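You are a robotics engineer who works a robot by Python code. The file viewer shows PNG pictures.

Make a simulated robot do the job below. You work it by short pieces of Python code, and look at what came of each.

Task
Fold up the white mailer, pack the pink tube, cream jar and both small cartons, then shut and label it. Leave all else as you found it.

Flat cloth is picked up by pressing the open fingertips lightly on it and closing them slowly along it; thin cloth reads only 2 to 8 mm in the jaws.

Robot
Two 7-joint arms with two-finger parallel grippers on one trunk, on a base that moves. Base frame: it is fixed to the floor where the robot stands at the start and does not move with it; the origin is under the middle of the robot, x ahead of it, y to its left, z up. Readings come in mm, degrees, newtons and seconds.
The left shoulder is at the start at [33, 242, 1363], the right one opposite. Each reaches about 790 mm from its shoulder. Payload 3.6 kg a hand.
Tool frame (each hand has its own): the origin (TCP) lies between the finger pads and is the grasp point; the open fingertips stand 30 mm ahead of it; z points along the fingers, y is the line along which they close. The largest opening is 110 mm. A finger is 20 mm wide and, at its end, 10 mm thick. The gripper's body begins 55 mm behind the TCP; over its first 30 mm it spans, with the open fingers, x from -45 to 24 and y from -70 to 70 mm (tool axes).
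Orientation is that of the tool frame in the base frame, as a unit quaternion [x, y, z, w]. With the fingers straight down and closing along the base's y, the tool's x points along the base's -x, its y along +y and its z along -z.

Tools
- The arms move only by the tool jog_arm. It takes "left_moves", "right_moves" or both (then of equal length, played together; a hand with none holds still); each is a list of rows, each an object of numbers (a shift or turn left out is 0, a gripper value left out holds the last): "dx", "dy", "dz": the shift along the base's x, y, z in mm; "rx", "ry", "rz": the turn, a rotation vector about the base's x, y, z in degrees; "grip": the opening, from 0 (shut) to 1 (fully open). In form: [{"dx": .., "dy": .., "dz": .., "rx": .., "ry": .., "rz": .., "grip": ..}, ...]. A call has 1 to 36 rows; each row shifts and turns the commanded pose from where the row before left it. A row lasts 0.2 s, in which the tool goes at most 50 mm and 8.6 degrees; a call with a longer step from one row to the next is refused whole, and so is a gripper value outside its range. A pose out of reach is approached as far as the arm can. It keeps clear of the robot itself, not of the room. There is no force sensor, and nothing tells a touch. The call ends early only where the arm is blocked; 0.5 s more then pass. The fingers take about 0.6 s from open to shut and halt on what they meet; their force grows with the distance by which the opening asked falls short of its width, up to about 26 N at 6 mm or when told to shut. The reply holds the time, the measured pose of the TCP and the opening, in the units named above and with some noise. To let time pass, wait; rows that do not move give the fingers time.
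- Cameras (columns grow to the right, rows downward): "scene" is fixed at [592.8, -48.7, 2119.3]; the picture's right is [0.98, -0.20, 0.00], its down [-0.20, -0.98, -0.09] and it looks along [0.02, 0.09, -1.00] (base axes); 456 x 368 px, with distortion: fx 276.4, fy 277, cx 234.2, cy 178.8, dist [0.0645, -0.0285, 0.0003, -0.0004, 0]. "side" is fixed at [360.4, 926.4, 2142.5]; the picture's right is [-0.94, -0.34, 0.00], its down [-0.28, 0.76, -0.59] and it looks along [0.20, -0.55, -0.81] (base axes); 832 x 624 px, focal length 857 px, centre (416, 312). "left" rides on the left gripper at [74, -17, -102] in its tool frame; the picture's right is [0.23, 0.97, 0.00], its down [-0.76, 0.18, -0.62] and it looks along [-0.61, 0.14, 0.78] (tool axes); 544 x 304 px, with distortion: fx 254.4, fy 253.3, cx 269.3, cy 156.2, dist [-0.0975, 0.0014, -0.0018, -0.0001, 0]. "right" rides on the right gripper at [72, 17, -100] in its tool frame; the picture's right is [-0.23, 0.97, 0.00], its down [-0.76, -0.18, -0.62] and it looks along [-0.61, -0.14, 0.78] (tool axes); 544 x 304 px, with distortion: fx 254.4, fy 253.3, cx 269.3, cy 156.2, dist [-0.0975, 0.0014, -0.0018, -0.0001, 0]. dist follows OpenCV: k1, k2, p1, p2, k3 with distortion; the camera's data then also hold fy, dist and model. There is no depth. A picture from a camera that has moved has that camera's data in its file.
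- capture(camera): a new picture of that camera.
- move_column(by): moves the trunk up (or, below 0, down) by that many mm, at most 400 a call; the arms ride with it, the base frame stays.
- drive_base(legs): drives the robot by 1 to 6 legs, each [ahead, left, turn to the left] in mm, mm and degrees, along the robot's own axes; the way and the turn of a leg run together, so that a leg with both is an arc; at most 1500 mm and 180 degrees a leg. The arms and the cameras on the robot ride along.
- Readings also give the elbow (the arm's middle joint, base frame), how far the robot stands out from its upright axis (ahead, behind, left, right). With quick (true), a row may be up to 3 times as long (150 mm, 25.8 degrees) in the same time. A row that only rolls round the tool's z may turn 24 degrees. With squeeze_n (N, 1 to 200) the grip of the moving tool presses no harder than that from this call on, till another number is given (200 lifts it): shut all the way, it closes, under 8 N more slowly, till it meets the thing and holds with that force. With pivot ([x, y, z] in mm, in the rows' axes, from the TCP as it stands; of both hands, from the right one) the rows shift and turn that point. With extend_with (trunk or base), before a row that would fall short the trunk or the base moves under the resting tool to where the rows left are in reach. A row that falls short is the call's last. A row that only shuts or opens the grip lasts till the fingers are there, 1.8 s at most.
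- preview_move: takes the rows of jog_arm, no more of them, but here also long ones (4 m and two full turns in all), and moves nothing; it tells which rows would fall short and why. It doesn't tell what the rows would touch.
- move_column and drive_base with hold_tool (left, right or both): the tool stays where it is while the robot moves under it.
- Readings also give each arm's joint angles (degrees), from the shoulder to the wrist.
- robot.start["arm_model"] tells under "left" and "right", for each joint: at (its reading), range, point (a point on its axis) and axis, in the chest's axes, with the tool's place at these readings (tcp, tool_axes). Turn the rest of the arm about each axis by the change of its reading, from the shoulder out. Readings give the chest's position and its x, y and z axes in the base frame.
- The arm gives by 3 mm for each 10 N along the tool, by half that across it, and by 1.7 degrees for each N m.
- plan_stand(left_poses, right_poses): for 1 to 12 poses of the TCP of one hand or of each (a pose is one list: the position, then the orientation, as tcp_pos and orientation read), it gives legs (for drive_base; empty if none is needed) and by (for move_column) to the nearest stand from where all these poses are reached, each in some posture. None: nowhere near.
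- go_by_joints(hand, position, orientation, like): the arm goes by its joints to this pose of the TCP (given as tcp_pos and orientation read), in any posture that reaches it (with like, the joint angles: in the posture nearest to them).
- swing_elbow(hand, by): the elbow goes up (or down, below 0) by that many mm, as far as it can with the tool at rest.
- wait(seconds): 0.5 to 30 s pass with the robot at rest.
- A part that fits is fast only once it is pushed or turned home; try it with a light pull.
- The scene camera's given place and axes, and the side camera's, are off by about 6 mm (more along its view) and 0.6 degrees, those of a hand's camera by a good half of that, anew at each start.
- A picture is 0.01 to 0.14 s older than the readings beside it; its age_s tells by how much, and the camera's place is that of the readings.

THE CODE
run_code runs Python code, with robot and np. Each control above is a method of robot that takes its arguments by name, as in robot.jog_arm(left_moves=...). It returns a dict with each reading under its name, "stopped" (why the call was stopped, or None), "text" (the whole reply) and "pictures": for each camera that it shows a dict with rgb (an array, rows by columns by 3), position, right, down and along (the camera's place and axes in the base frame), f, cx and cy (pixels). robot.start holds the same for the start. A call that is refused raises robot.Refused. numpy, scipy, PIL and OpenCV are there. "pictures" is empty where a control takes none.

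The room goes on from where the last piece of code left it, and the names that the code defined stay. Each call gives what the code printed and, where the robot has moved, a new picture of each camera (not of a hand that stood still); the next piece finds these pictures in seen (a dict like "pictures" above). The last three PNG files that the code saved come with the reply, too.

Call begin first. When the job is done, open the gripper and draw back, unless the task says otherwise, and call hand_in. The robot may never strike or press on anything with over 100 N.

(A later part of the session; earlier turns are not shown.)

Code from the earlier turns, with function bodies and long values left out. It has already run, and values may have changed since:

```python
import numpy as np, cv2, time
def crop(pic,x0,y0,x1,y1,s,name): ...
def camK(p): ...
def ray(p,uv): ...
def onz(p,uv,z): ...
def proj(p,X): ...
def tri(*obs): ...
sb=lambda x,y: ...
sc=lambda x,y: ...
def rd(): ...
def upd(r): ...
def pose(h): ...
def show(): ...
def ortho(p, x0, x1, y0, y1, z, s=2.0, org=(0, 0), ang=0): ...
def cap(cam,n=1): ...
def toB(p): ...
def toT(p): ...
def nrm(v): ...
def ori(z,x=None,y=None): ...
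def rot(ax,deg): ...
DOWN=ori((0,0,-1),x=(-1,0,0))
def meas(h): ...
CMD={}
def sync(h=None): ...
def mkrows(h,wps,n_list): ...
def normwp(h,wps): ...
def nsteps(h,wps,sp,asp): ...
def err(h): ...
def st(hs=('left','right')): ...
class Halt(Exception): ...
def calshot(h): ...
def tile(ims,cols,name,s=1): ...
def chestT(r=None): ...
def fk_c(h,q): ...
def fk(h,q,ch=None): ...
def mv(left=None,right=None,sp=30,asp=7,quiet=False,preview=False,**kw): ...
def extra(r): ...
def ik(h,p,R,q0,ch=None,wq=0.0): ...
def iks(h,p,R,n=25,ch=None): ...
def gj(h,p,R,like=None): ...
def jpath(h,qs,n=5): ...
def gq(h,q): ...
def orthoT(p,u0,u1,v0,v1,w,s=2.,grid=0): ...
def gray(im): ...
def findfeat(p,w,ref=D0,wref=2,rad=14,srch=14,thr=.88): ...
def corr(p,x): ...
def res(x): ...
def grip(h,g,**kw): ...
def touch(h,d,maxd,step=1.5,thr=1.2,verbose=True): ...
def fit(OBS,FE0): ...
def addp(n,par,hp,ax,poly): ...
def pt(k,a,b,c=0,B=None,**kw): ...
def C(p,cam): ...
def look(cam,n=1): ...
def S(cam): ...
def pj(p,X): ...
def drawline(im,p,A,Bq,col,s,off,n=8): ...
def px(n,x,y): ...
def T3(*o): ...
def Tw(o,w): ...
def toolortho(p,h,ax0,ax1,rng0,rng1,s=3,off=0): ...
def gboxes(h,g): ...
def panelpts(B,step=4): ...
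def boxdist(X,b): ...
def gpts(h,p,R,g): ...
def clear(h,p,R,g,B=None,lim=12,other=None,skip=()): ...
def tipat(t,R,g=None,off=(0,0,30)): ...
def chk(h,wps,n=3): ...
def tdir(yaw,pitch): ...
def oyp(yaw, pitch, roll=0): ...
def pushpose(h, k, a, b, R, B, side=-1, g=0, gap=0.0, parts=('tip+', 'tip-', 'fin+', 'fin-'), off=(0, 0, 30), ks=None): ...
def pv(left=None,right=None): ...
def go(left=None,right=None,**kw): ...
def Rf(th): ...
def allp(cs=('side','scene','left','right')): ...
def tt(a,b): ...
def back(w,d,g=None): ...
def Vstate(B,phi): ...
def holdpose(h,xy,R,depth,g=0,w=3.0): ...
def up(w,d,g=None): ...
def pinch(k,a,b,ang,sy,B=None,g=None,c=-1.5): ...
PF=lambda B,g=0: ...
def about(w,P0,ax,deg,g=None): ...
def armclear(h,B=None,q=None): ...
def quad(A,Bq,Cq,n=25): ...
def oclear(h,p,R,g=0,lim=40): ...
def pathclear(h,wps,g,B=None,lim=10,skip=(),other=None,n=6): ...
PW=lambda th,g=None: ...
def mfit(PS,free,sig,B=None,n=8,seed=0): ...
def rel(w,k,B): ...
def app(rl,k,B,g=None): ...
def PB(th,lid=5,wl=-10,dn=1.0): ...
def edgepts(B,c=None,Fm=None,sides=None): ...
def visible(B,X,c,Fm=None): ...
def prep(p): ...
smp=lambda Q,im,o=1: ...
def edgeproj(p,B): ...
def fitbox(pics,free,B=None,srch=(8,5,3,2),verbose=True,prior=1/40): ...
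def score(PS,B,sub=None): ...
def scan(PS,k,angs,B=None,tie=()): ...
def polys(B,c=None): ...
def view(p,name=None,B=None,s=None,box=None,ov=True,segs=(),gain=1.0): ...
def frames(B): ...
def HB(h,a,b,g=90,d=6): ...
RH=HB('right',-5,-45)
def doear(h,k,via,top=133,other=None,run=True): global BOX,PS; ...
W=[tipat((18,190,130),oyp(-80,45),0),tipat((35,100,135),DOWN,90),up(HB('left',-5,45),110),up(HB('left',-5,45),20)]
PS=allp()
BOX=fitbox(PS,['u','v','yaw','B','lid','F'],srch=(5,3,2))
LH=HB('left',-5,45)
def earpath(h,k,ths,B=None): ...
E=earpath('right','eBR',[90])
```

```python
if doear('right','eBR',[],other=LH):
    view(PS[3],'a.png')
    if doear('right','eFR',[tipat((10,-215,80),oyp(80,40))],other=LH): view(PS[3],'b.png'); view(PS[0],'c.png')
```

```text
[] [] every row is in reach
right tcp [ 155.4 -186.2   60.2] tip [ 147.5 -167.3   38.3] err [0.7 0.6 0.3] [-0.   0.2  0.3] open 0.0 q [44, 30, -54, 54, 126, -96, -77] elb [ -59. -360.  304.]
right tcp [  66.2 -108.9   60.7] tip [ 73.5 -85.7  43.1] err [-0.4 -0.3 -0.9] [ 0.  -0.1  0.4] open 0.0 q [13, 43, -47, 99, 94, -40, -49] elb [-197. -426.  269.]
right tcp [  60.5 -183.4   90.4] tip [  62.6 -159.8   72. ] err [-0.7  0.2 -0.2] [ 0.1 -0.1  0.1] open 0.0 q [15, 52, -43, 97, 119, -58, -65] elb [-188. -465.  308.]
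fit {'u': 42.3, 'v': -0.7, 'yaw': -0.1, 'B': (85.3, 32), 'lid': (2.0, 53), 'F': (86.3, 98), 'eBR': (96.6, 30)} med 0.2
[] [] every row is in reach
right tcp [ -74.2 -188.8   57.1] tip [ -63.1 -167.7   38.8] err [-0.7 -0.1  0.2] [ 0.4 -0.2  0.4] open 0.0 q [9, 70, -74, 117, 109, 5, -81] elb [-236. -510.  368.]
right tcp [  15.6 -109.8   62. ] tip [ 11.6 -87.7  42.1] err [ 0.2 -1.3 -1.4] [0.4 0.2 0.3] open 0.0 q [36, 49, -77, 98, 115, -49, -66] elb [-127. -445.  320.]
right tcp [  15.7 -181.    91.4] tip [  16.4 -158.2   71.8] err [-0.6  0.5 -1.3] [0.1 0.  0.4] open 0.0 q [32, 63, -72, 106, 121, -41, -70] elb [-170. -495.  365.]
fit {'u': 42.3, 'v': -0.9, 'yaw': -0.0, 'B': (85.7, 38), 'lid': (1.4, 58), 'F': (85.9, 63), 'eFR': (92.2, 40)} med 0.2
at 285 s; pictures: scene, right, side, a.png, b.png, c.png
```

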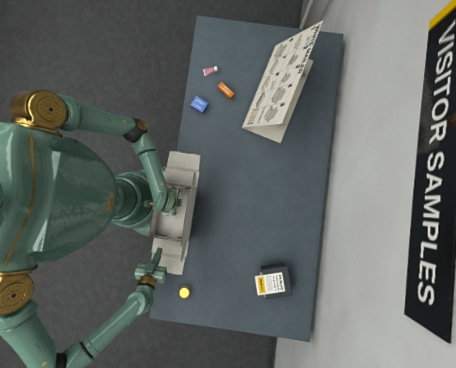

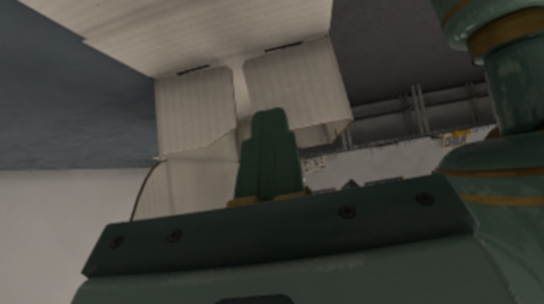

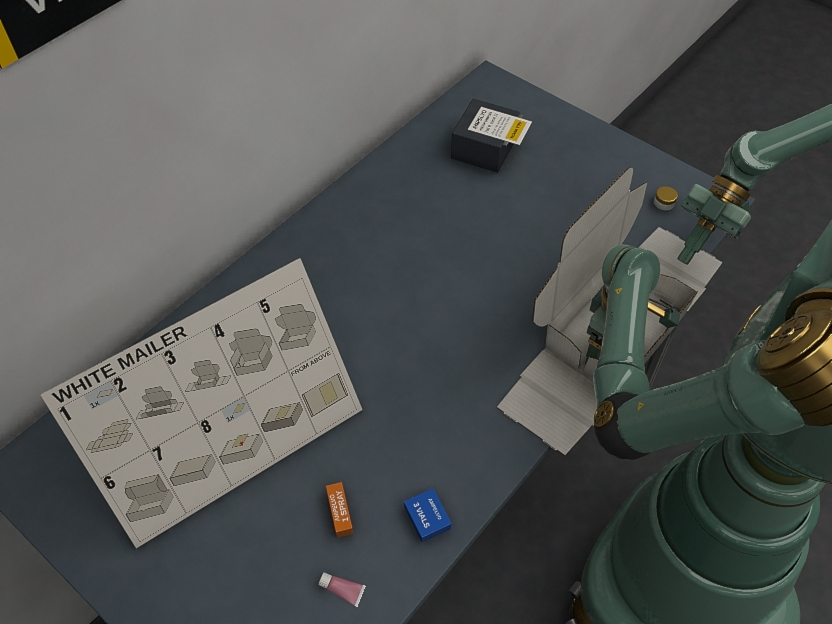

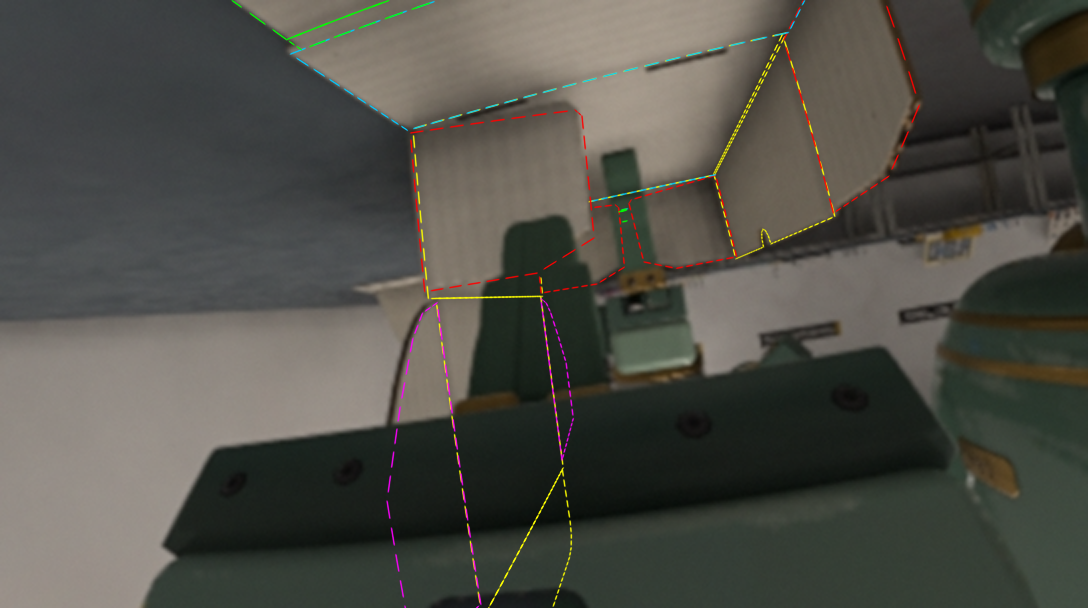

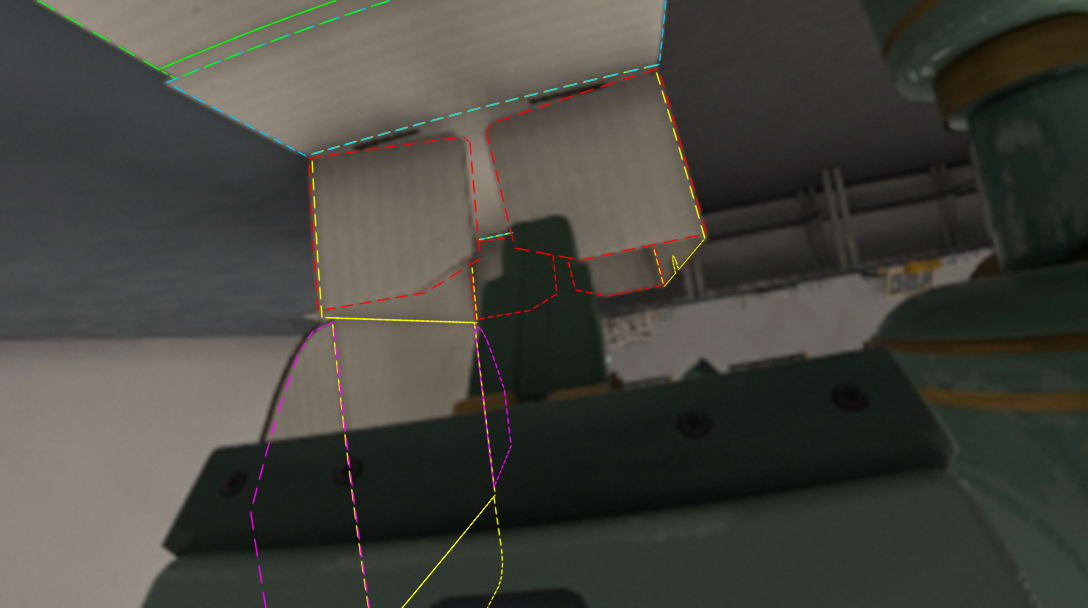

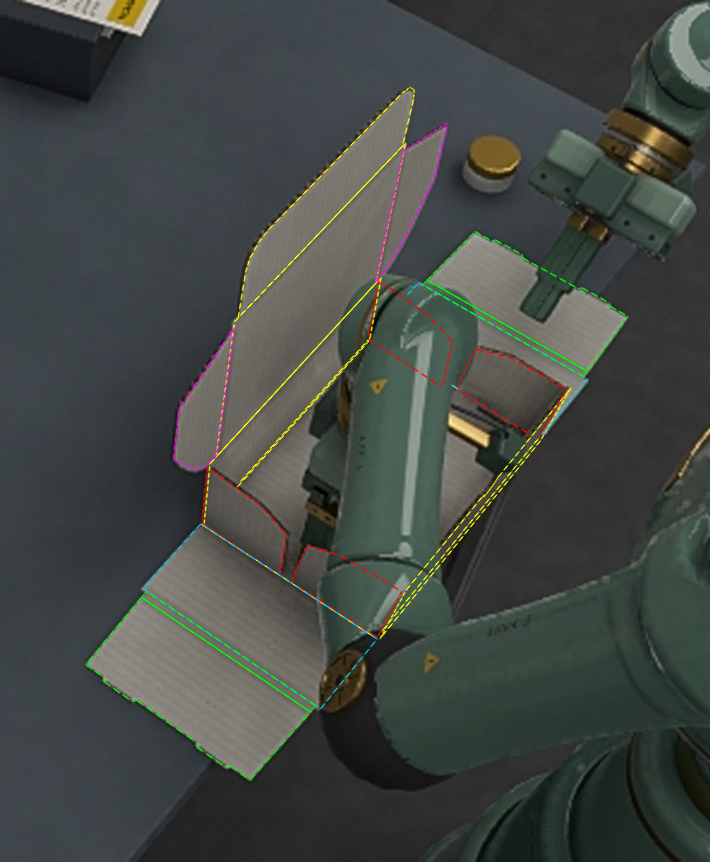

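```python
def SB(k,o,rel_,B=None): return dict(B or BOX,**{'o'+k:o,'r'+k:rel_/2,'i'+k:rel_/2})
def PI(k,o,rel_,sy,g=None,B=None):
    s=1 if k=='L' else -1; B=B or BOX
    return pinch('i'+k,-7-B['u'],s*(199.4+45),0,sy,SB(k,o,rel_,B),g)
SEQ=[(0,0),(0,40),(0,80),(0,120),(0,160),(0,92),(45,85),(70,70),(89,62),(55,92)]
for sy in(1,-1):
    print('sy',sy,PI('R',0,0,sy)[1].as_matrix()[:,0].round(1))
    for o,rl in SEQ: print(o,rl,[c for c in clear('right',*PI('R',o,rl,sy,3),SB('R',o,rl),9,other=LH) if c[2]!='iR'])
    W=[tipat((0,-300,100),oyp(70,40)),tipat((-60,-290,20),oyp(20,15,45*sy)),back(PI('R',0,0,sy),45)]+[PI('R',o,rl,sy) for o,rl in SEQ]
    chk('right',W); print(pv(right=W))
```

```text
sy 1 [0. 1. 0.]
0 0 [(7.2, 'tip-', 'TABLE'), (7.8, 'tip+', 'TABLE')]
0 40 []
0 80 []
0 120 []
0 160 [(5.8, 'fin+', 'oR'), (8.9, 'tip+', 'oR')]
0 92 []
45 85 []
70 70 []
89 62 []
55 92 [(6.0, 'fin+', 'F'), (7.0, 'fin+', 'eFR')]
[  -8. -322.  119.] e 0.0 [11, 85, -59, 107, 160, -33, -105] marg 4 elb [-237. -537.  455.]
[ -87. -300.   28.] e 0.0 [-46, 17, 8, 96, 162, -40, -87] marg 2 elb [-461. -327.  282.]
[ -82. -245.    2.] e 0.0 [-32, -16, 25, 79, 162, -66, -48] marg 2 elb [-414. -157.  238.]
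[ -37. -245.    2.] e 0.0 [-27, -15, 24, 78, 159, -60, -49] marg 5 elb [-390. -160.  225.]
[ -37. -235.   33.] e 0.0 [-30, -21, 26, 88, 150, -57, -83] marg 2 elb [-401. -130.  240.]
[ -37. -207.   51.] e 0.0 [-35, -21, 19, 93, 152, -51, -129] marg 2 elb [-419. -125.  252.]
[ -37. -175.   47.] e 0.053 [-35, -22, 17, 92, 152, -52, -171] marg 1 elb [-418. -121.  253.]
[ -37. -153.   25.] e 0.469 [-29, -22, 33, 95, 124, -62, -171] marg 1 elb [-394. -127.  237.]
[ -37. -197.   52.] e 0.0 [-37, -16, 11, 94, 163, -47, -152] marg 1 elb [-431. -147.  252.]
[ -37. -144.   97.] e 0.161 [-43, -22, 11, 106, 139, -44, -171] marg 1 elb [-448. -118.  276.]
[ -37. -109.  108.] e 0.271 [-46, -22, 6, 112, 127, -40, -171] marg 1 elb [-459. -116.  286.]
[-37. -78. 105.] e 0.36 [-47, -22, 0, 115, 111, -31, -171] marg 1 elb [-465. -113.  293.]
[ -37. -123.   95.] e 0.296 [-43, -22, 11, 110, 124, -43, -171] marg 1 elb [-451. -118.  278.]
right hand would fall short: row 7, 8, 9, 10, 11, 12, 13, 14, 15, 16, 17, 18, 19, 20, 21, 22, 23, 24 (row 7: the arm would meet the robot's body; short by 15.0 mm and 13.0 degrees; another posture of the arm reaches the last pose; with extend_with the robot looks for a place from which the rows are in reach)
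sy -1 [-0. -1.  0.]
0 0 [(7.2, 'tip+', 'TABLE'), (7.8, 'tip-', 'TABLE')]
0 40 []
0 80 []
0 120 []
0 160 [(5.8, 'fin-', 'oR'), (8.9, 'tip-', 'oR')]
0 92 []
45 85 []
70 70 []
89 62 []
55 92 [(6.0, 'fin-', 'F'), (7.0, 'fin-', 'eFR')]
[  -8. -322.  119.] e 0.0 [11, 85, -59, 107, 160, -33, -105] marg 4 elb [-237. -537.  455.]
[ -87. -300.   28.] e 0.0 [-45, 13, 12, 96, 153, -43, -169] marg 3 elb [-463. -307.  275.]
[ -82. -245.    2.] e 0.093 [29, -22, 140, 78, 128, -163, -162] marg 1 elb [-150. -127.  228.]
[ -37. -245.    2.] e 0.0 [36, -21, 146, 78, 115, -159, -171] marg 1 elb [-116. -131.  243.]
[ -37. -235.   33.] e 0.561 [37, -22, 140, 90, 139, -163, -171] marg 1 elb [-114. -127.  246.]
[ -37. -207.   51.] e 1.215 [31, -22, 128, 102, 163, -163, -171] marg 1 elb [-137. -131.  232.]
[ -37. -175.   47.] e 1.715 [31, -22, 127, 109, 163, -163, -171] marg 1 elb [-136. -132.  233.]
[ -37. -153.   25.] e 2.3 [29, -22, 124, 110, 163, -163, -171] marg 1 elb [-142. -132.  230.]
[ -37. -197.   52.] e 1.352 [31, -22, 128, 105, 163, -163, -171] marg 1 elb [-136. -131.  233.]
[ -37. -144.   97.] e 1.85 [37, -22, 134, 125, 163, -163, -171] marg 1 elb [-111. -129.  247.]
[ -37. -109.  108.] e 2.078 [41, -22, 140, 126, 163, -163, -171] marg 1 elb [ -97. -127.  256.]
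[-37. -78. 105.] e 2.328 [42, -22, 143, 124, 163, -163, -171] marg 1 elb [ -92. -126.  260.]
[ -37. -123.   95.] e 2.112 [38, -22, 136, 125, 163, -163, -171] marg 1 elb [-107. -129.  249.]
right hand would fall short: row 5, 6, 7, 8, 9, 10, 11, 12, 13, 14, 15, 16, 17, 18, 19, 20, 21, 22, 23 (row 5: the arm would meet the robot's body; short by 12.0 mm and 10.0 degrees; another posture of the arm reaches the last pose; with extend_with the robot looks for a place from which the rows are in reach)
at 285 s; pictures: scene, side
```

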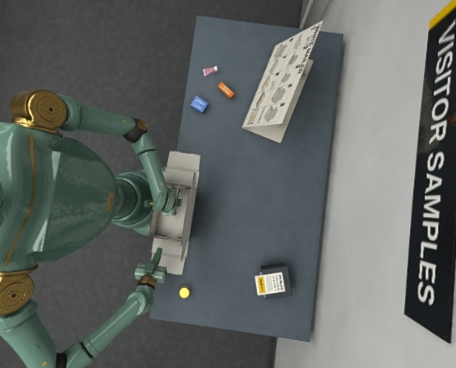

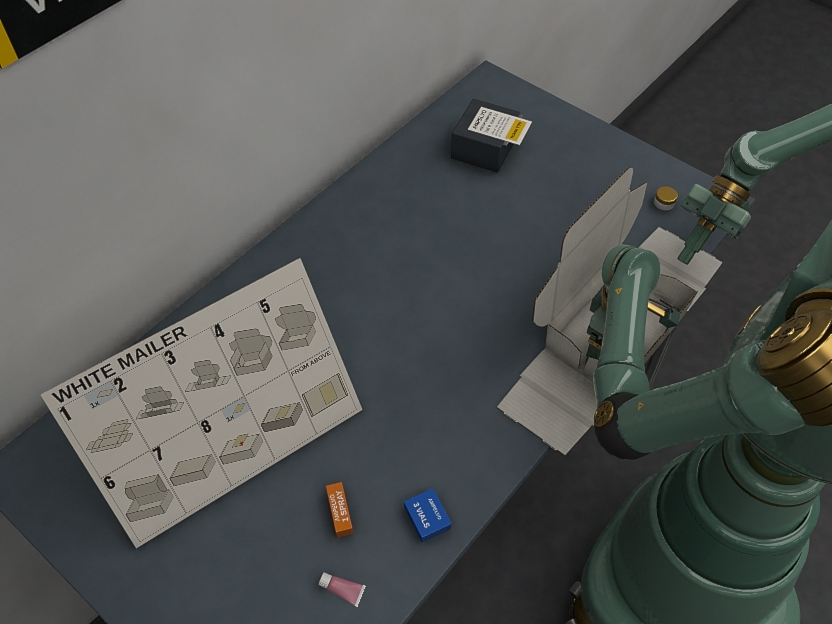

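```python
go(left=[up(LH,14)]); go(right=[tipat((10,-250,130),oyp(80,48))])
r=upd(robot.drive_base(legs=[[-70,0,0]],hold_tool='both')); print(extra(r)); st(); sync(); print(toT(r['chest position']))
go(left=[LH],sp=8)
PS=allp(); BOX=fitbox(PS,['u','v','yaw','B','lid','F','eFR','eBR'],srch=(4,2))
sy=-1
W=[tipat((40,-290,130),oyp(35,60)),tipat((-20,-280,70),oyp(15,45)),tipat((-70,-260,20),oyp(5,15,-30)),back(PI('R',0,0,sy),45)]
print([w[1].as_matrix()[:,0].round(1) for w in W])
chk('right',W+[PI('R',o,rl,sy) for o,rl in SEQ]); print(pv(right=W+[PI('R',o,rl,sy) for o,rl in SEQ])); print(pathclear('right',W,0))
```

```text
left tcp [36.9 44.3 41.4] tip [37.  44.3 11.4] err [-0.2 -0.3  0.4] [ 0.  -0.1  0. ] open 90.2 q [31, 12, -65, 92, 69, -116, 101] elb [-105.  295.  236.]
right tcp [   8.1 -269.6  151.1] tip [  11.6 -249.8  128.8] err [ 1.6  0.2 -1.2] [ 0.1  0.1 -0.2] open 0.0 q [32, 82, -69, 117, 122, -40, -64] elb [-216. -533.  449.]
[]
left tcp [37.3 44.2 42.3] tip [37.3 44.2 12.3] err [ 0.2 -0.4  1.3] [ 0.   0.  -0.1] open 90.2 q [38, 7, -61, 77, 69, -110, 90] elb [-146.  270.  255.]
right tcp [   7.  -269.6  149.6] tip [  10.3 -249.7  127.4] err [ 0.5  0.2 -2.7] [0.2 0.3 0.1] open 0.0 q [38, 72, -66, 104, 125, -52, -58] elb [-248. -518.  409.]
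[-353.9   12.4  504.3]
left tcp [36.5 44.9 33.7] tip [36.6 44.9  3.7] err [-0.6  0.3  6.7] [ 0.  -0.1 -0.1] open 90.2 q [37, 7, -62, 75, 68, -107, 88] elb [-149.  268.  255.]
fit {'u': 41.9, 'v': -0.7, 'yaw': -0.1, 'B': (85.2, 37), 'lid': (1.9, 62), 'F': (86.1, 49), 'eFR': (91.8, 41), 'eBR': (97.6, 25)} med 0.19
[array([-0.7, -0.5, -0.5]), array([-0.7, -0.2, -0.7]), array([-0.2, -0.5, -0.8]), array([-0., -1.,  0.])]
[  28. -299.  156.] e 0.0 [43, 76, -71, 118, 70, -47, 27] marg 26 elb [-257. -523.  431.]
[ -40. -285.   91.] e 0.0 [9, 73, -64, 124, -5, -45, 95] marg 20 elb [-303. -519.  389.]
[ -99. -263.   28.] e 0.0 [-10, 51, -64, 100, -67, -70, 119] marg 44 elb [-363. -456.  290.]
[ -82. -245.    1.] e 0.0 [-4, 37, -67, 77, -73, -87, 77] marg 60 elb [-350. -393.  237.]
[ -37. -245.    1.] e 0.0 [1, 36, -68, 75, -73, -82, 76] marg 59 elb [-325. -388.  233.]
[ -37. -235.   33.] e 0.0 [2, 40, -70, 85, -67, -84, 29] marg 59 elb [-322. -406.  246.]
[ -37. -207.   51.] e 0.0 [5, 39, -74, 90, -62, -87, -16] marg 54 elb [-312. -404.  245.]
[ -37. -175.   47.] e 0.0 [8, 35, -79, 88, -58, -91, -57] marg 56 elb [-298. -384.  234.]
[ -37. -153.   25.] e 0.0 [11, 30, -85, 81, -54, -95, -93] marg 53 elb [-283. -357.  222.]
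[ -37. -197.   52.] e 0.0 [6, 38, -75, 90, -61, -88, -29] marg 54 elb [-309. -400.  242.]
[ -37. -143.   97.] e 0.0 [10, 36, -80, 101, -53, -93, -78] marg 43 elb [-292. -388.  237.]
[ -37. -108.  108.] e 0.0 [11, 32, -82, 101, -51, -96, -92] marg 43 elb [-283. -367.  226.]
[-37. -78. 105.] e 0.0 [13, 26, -84, 98, -49, -98, -104] marg 46 elb [-276. -340.  216.]
[ -37. -123.   95.] e 0.0 [12, 33, -83, 99, -51, -96, -95] marg 45 elb [-282. -373.  230.]
every row is in reach
[]
at 290 s; pictures: scene, right, side
```

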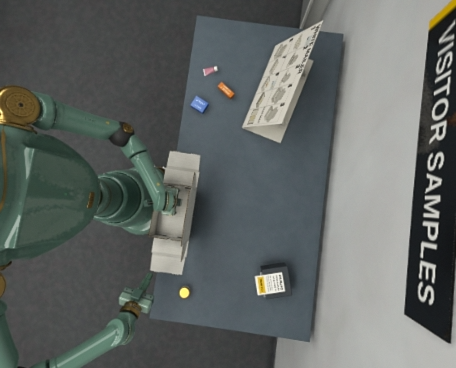

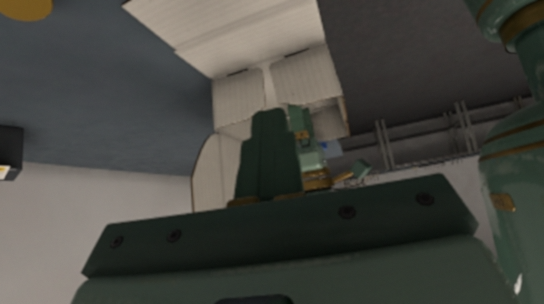

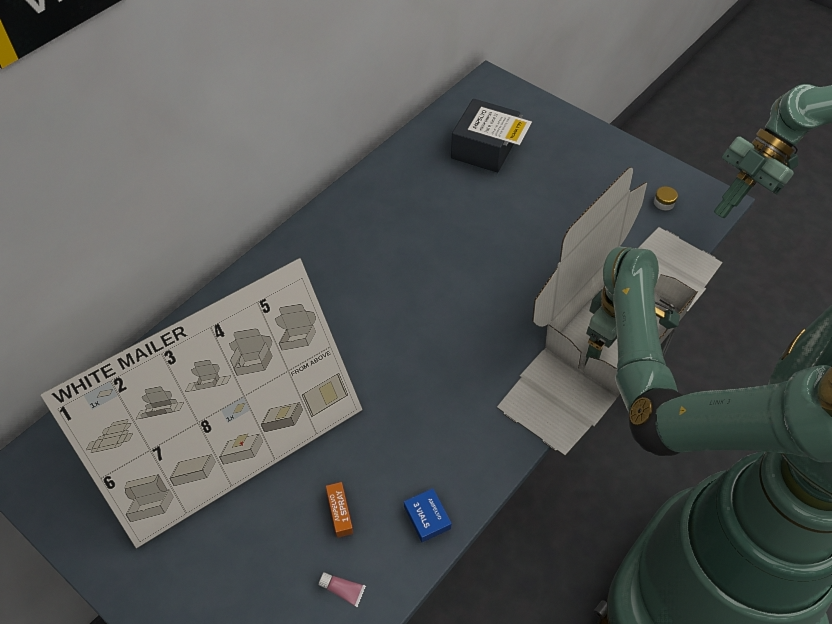

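```python
W[-1]=back(PI('R',0,0,sy,26),45)
go(right=W); view(look('right'),'a.png',segs=[((0,-400,0),(0,0,0))])
go(right=[PI('R',0,0,sy,26)],sp=12); view(look('right'),'b.png',segs=[((0,-400,0),(0,0,0))])
```

```text
right tcp [ -82.9 -244.6    2.8] tip [ -52.9 -244.7    2.8] err [-0.6  0.4  1.3] [-0.2  0.  -0. ] open 26.1 q [-4, 37, -67, 78, -74, -87, 77] elb [-349. -396.  237.]
right tcp [ -37.3 -243.5    1.6] tip [  -7.3 -243.5    1.6] err [-0.1  1.6  0.1] [ 0.1 -0.   0.1] open 26.1 q [1, 35, -67, 75, -73, -82, 76] elb [-325. -387.  235.]
at 297 s; pictures: scene, right, side, a.png, b.png
```

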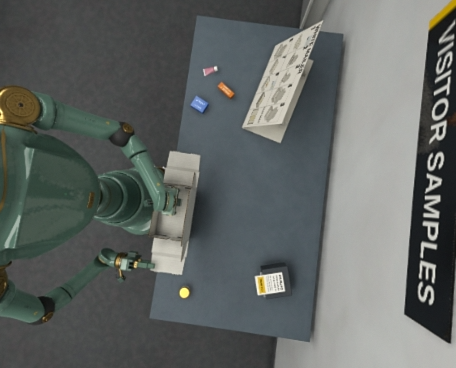

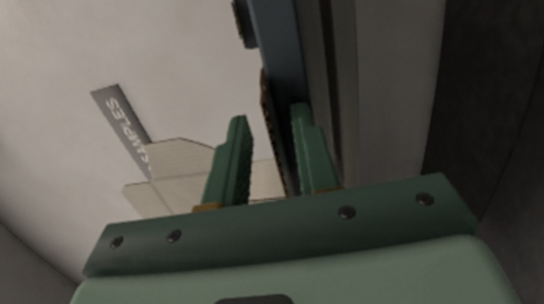

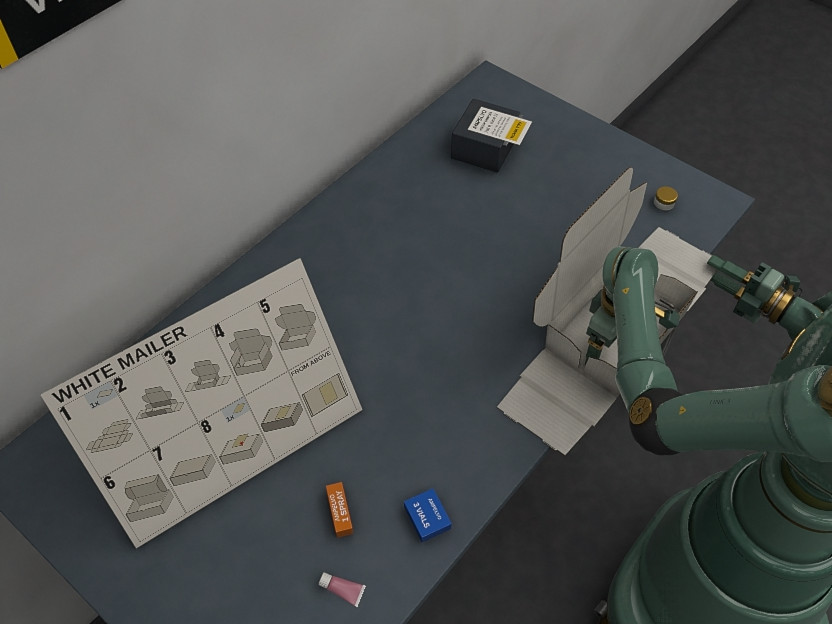

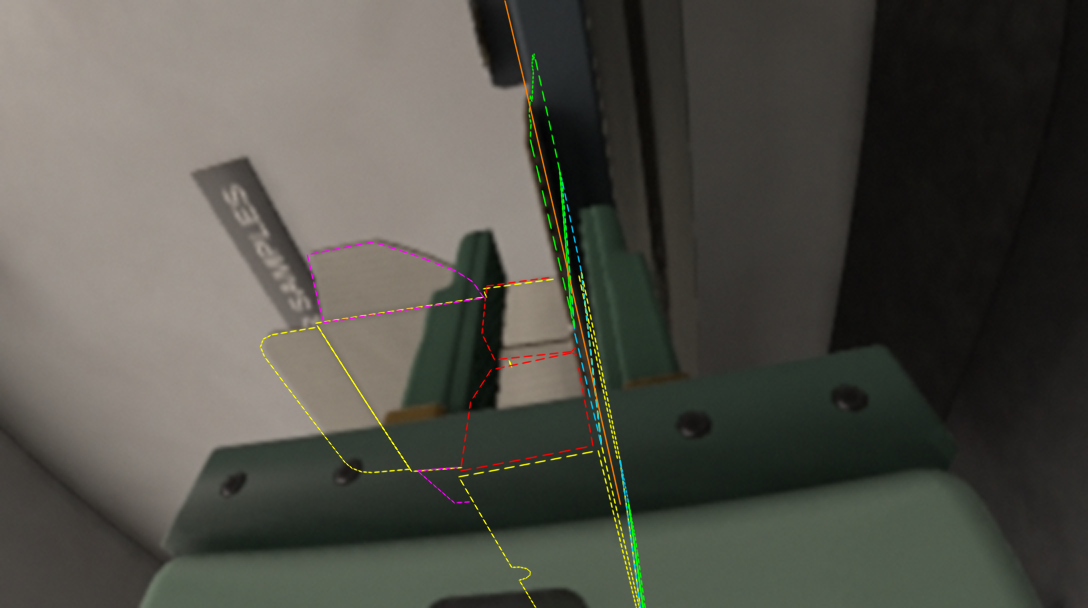

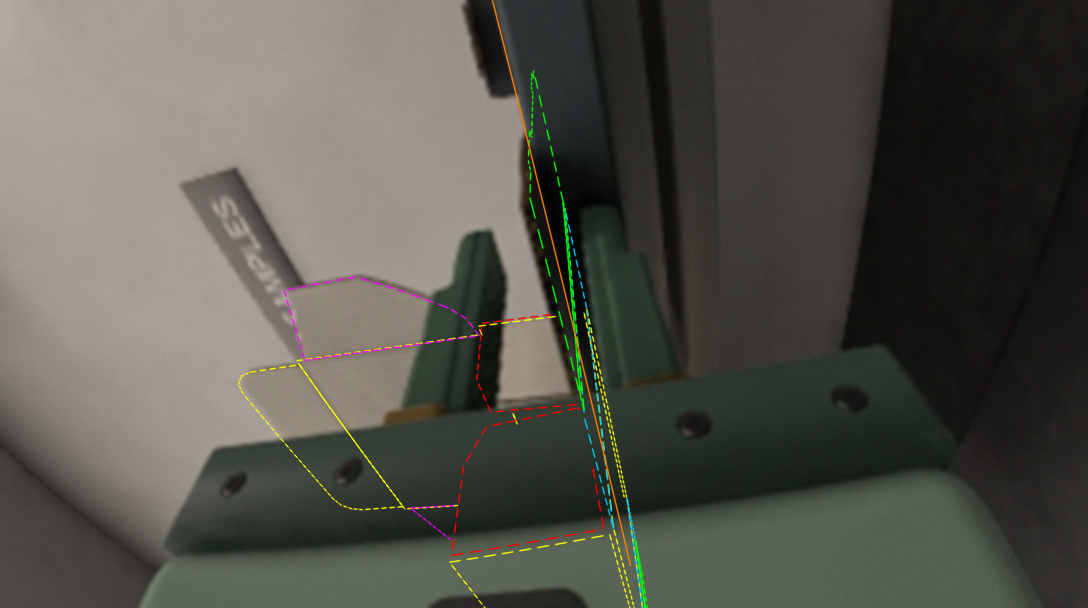

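```python
BB=dict(BOX); print(grip('right',0))
go(right=[PI('R',0,t,sy,B=BB) for t in range(10,91,10)],sp=12,asp=5); st(['left'])
BOX=SB('R',0,90); PS=allp(); view(PS[0],'a.png'); view(PS[3],'b.png')
BOX=fitbox(PS,['u','v','yaw','oR','iR'],srch=(5,3,2))
```

```text
2.0
right tcp [ -38.4 -197.7   53.7] tip [  -8.4 -197.8   53.7] err [-1.2  1.1  1.9] [ 0.2  0.  -0.1] open 2.1 q [6, 39, -76, 91, -60, -88, -27] elb [-308. -402.  242.]
left tcp [36.7 44.7 33.7] tip [36.7 44.7  3.7] err [-0.4  0.1  6.7] [ 0.  -0.1 -0.1] open 90.2 q [37, 7, -62, 75, 68, -107, 88] elb [-147.  266.  256.]
fit {'u': 41.7, 'v': -0.6, 'yaw': -0.1, 'oR': (0.9, 66), 'iR': (43.4, 105)} med 0.21
at 301 s; pictures: scene, right, side, a.png, b.png
```

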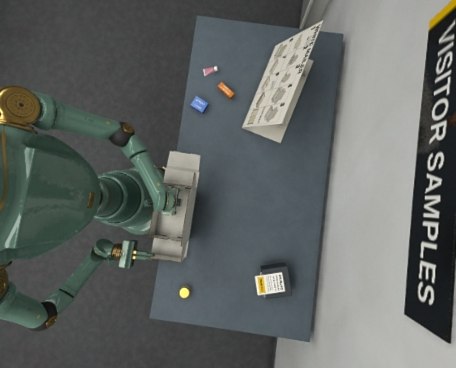

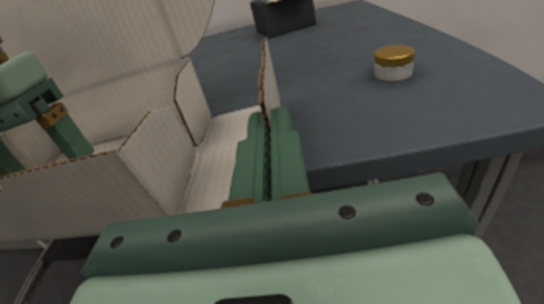

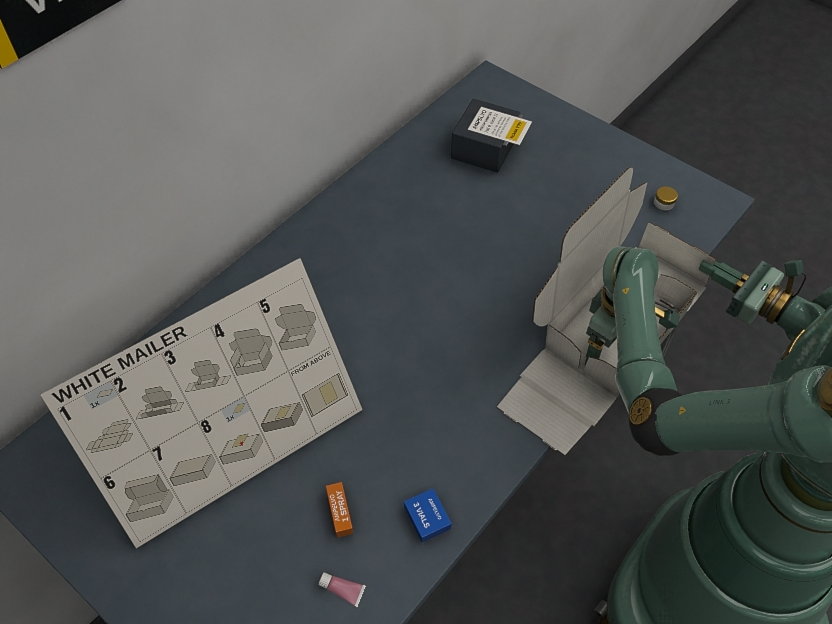

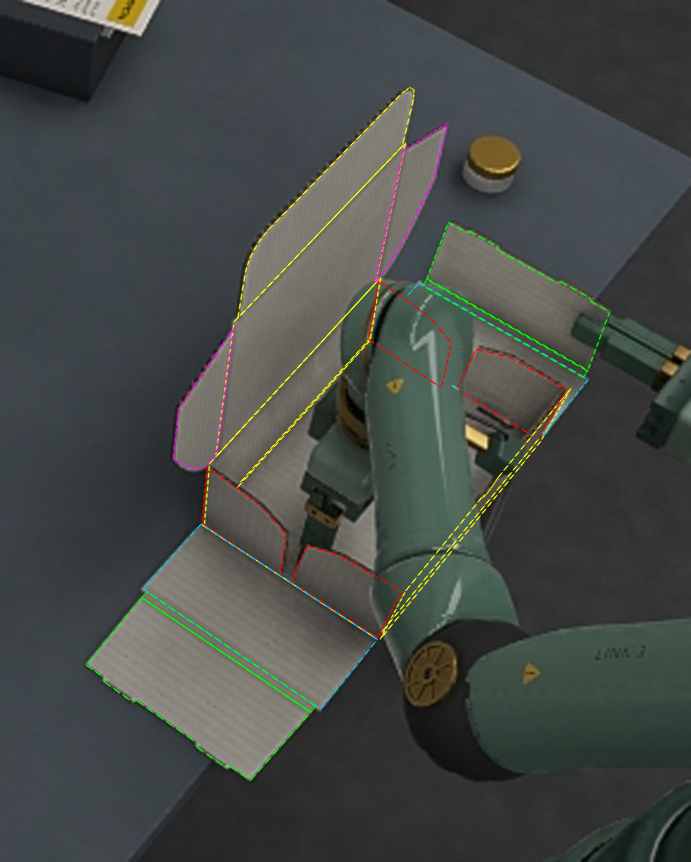

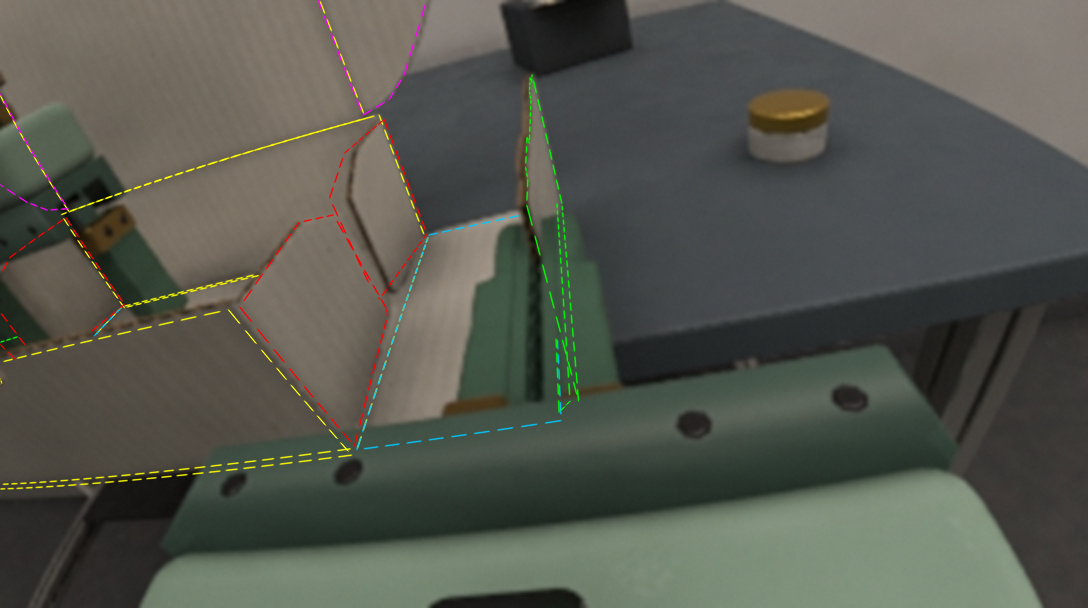

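```python
BOX['eBR']=scan(PS,'eBR',np.arange(80,100,1.)); BOX=fitbox(PS,['eBR','eFR'],srch=(3,2))
go(right=[PI('R',0,t,sy,B=BB) for t in(100,110,120,130,140,150,158)],sp=12,asp=5); st(['left'])
BOX=SB('R',0,158); view(look('right'),'a.png')
go(right=[PI('R',0,t,sy,B=BB) for t in(145,130,115,100,90)],sp=12,asp=5)
grip('right',36); BOX=SB('R',0,90); PS=allp()
BOX['iR']=scan(PS,'iR',np.arange(20,80,1.5)); BOX=fitbox(PS,['u','v','yaw','oR','iR'],srch=(4,2)); view(PS[3],'b.png')
```

```text
fit {'eBR': (89.5, 35), 'eFR': (90.7, 40)} med 0.2
right tcp [ -37.3 -153.5   27.6] tip [  -7.3 -153.7   27.6] err [-0.1 -0.3  1.5] [-0.8  0.  -0.3] open 1.9 q [12, 30, -85, 82, -54, -96, -92] elb [-282. -361.  223.]
left tcp [36.7 44.6 33.7] tip [36.8 44.6  3.7] err [-0.4  0.   6.7] [ 0.  -0.1 -0.3] open 90.2 q [37, 7, -62, 75, 68, -107, 88] elb [-147.  266.  256.]
right tcp [ -37.5 -196.7   53.8] tip [  -7.5 -196.7   53.8] err [-0.3  2.1  2. ] [-0.2  0.1  0. ] open 1.9 q [6, 39, -76, 91, -61, -88, -27] elb [-310. -401.  243.]
fit {'u': 41.8, 'v': -0.4, 'yaw': -0.1, 'oR': (-1.4, 70), 'iR': (44.3, 116)} med 0.27
at 308 s; pictures: scene, right, side, a.png, b.png
```

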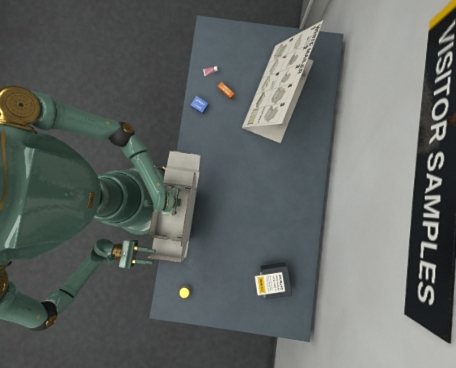

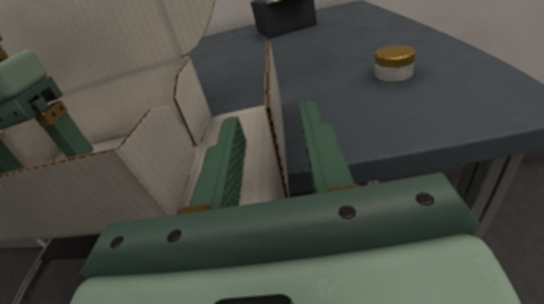

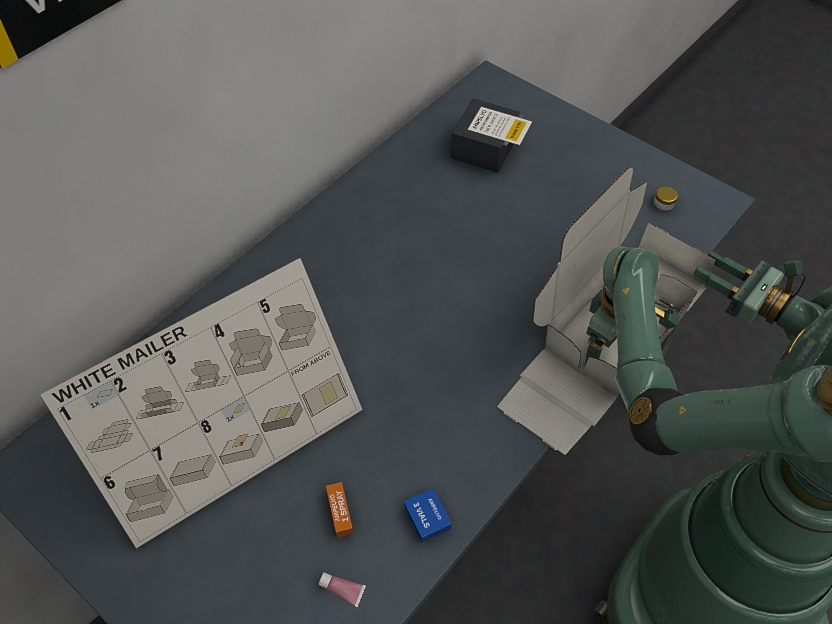

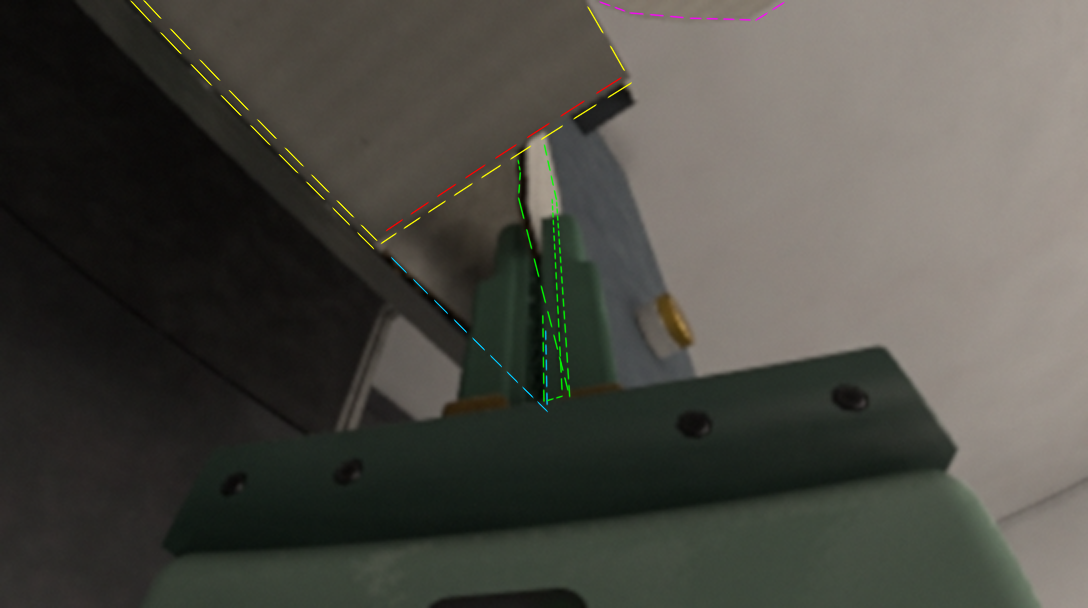

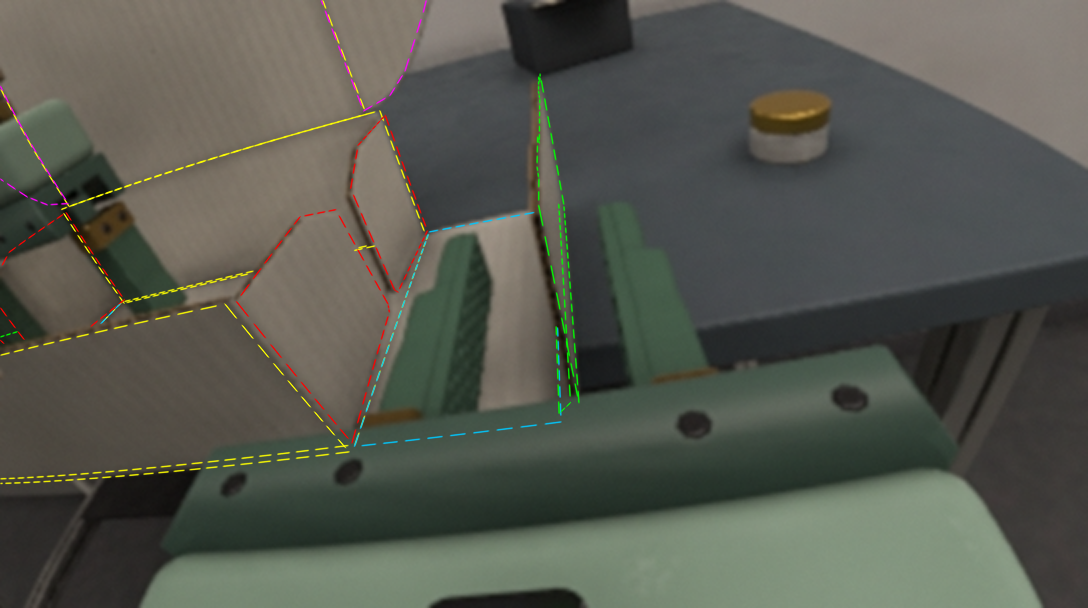

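```python
def PI2(k,o,rel_,sy,g=None,B=None):
    s=1 if k=='L' else -1
    return pinch('i'+k,-42,s*(199.4+52),0,sy,SB(k,o,rel_,B or BB),g)
BB=dict(BOX)
SEQ2=[(10,88),(20,88),(32,84),(45,80),(58,74),(70,68),(80,64),(89,60)]
for o,rl in SEQ2[3:]+[(55,82)]: print(o,rl,[c for c in clear('right',*PI2('R',o,rl,sy,3),SB('R',o,rl),9,other=LH) if c[2]!='iR'],[c for c in clear('left',*LH,SB('R',o,rl),15) if c[2] not in('base','TABLE')])
go(right=[PI2('R',0,88,sy,36)],sp=12); print(grip('right',0))
go(right=[PI2('R',o,rl,sy) for o,rl in SEQ2],sp=10,asp=5); st(['left'])
BOX=SB('R',89,60); PS=allp(); view(PS[0],'a.png'); view(PS[3],'b.png')
BOX=fitbox(PS,['u','v','yaw','oR','iR'],srch=(4,2))
```

```text
45 80 [] [(14.8, 'blk+', 'eFL')]
58 74 [] [(14.8, 'blk+', 'eFL')]
70 68 [] [(14.8, 'blk+', 'eFL')]
80 64 [] [(14.8, 'blk+', 'eFL')]
89 60 [] [(14.8, 'blk+', 'eFL')]
55 82 [] [(14.8, 'blk+', 'eFL')]
right tcp [ -30.5 -199.6   60.1] tip [  -0.5 -199.7   59.9] err [0.1 0.7 1.4] [-0.2  0.3  0. ] open 36.0 q [6, 40, -75, 92, -60, -87, -27] elb [-304. -403.  243.]
2.2
right tcp [-30.9 -71.5 111.4] tip [ -0.9 -71.7 111.3] err [-0.5  0.6  1.3] [-0.1  0.2 -0.2] open 2.3 q [14, 25, -84, 98, -48, -98, -103] elb [-268. -334.  215.]
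left tcp [36.7 44.7 33.3] tip [36.7 44.7  3.3] err [-0.4  0.1  6.3] [ 0.  -0.1 -0.1] open 90.2 q [37, 7, -62, 75, 68, -107, 88] elb [-147.  268.  256.]
fit {'u': 42.2, 'v': -1.5, 'yaw': -0.1, 'oR': (87.8, 19), 'iR': (32.3, 68)} med 0.19
at 314 s; pictures: scene, right, side, a.png, b.png
```

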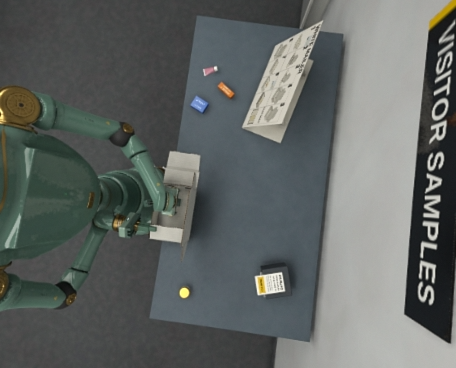

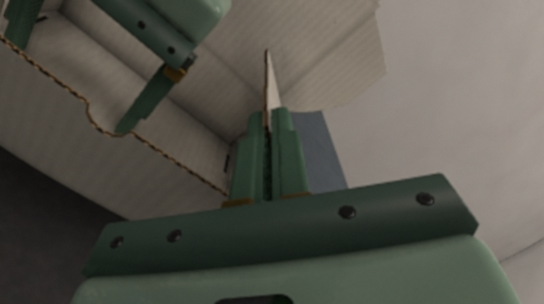

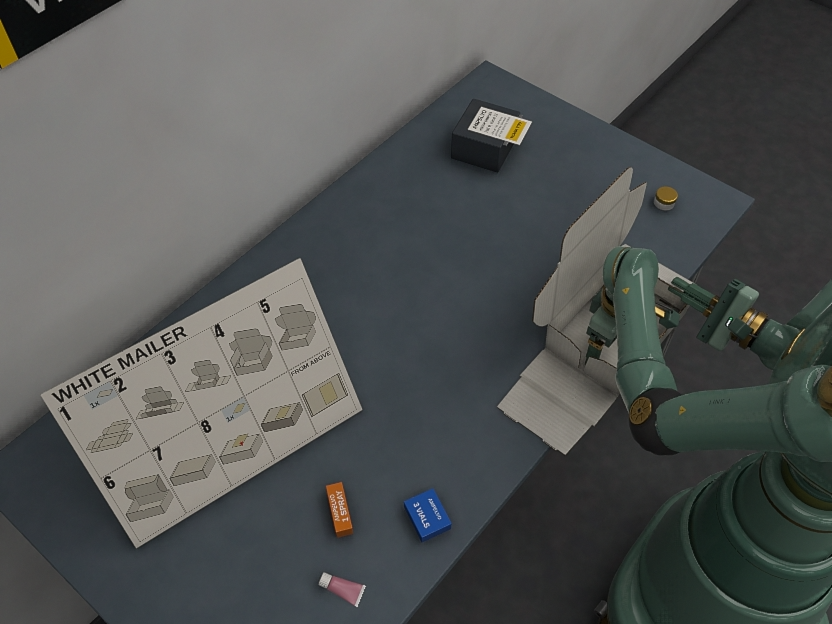

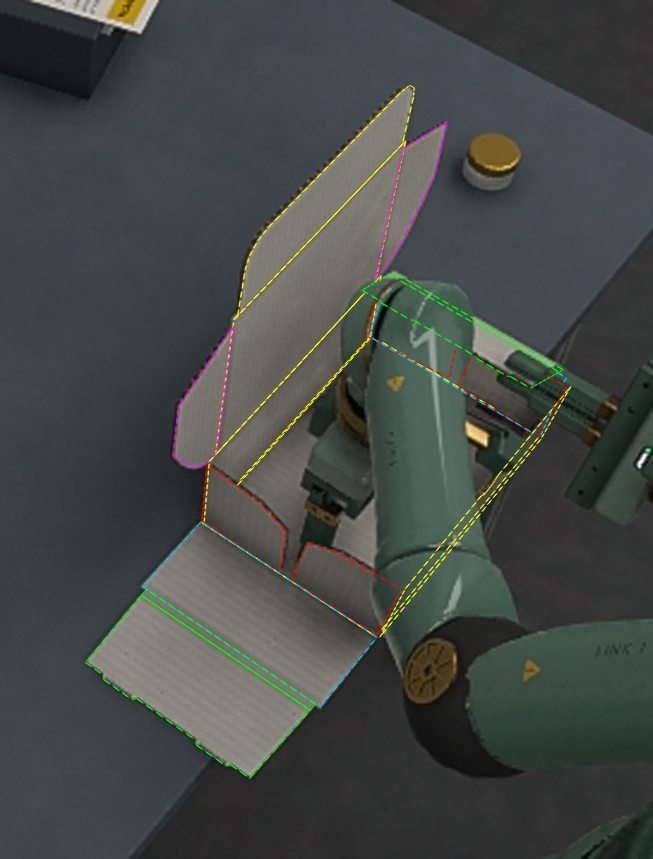

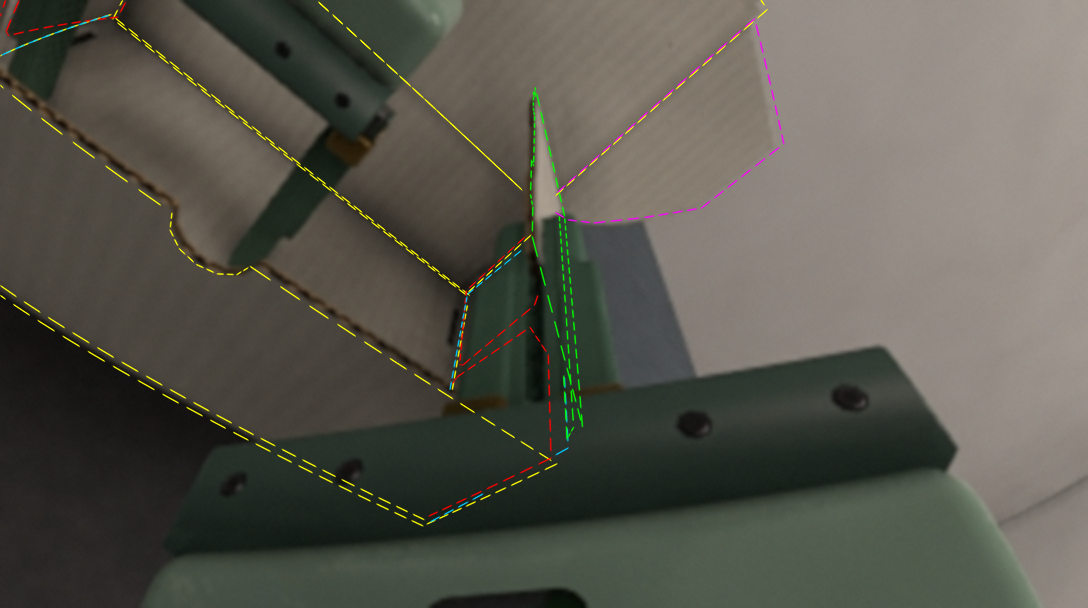

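```python
print([c for c in clear('right',*PI2('R',55,80,sy,18),SB('R',55,80),12,other=LH) if c[2]!='iR'])
go(right=[PI2('R',o,rl,sy) for o,rl in[(80,64),(70,70),(62,75),(55,80)]],sp=10,asp=5)
grip('right',18); w=(*CMD['right'],18)
go(right=[back(w,60)],sp=15)
BOX=SB('R',55,86); PS=allp(); BOX=mfit(PS,['oR','iR'],dict(oR=5,iR=8),n=6); view(PS[3],'b.png'); view(PS[0],'a.png')
```

```text
[(10.1, 'fin-', 'F'), (11.5, 'fin-', 'eFR')]
right tcp [ -30.5 -121.7  108.2] tip [  -0.5 -121.8  108.1] err [-0.   2.6  1. ] [-0.2  0.1 -0.1] open 2.3 q [11, 34, -81, 102, -51, -94, -87] elb [-283. -377.  229.]
right tcp [ -91.8 -122.7  107.7] tip [ -61.8 -122.8  107.6] err [-1.4  1.4  0.5] [-0.1  0.1 -0. ] open 18.4 q [5, 35, -84, 105, -54, -101, -85] elb [-316. -384.  231.]
fit {'oR': (51.9, 41), 'iR': (38.4, 89)} med 0.23
at 317 s; pictures: scene, right, side, b.png, a.png
```

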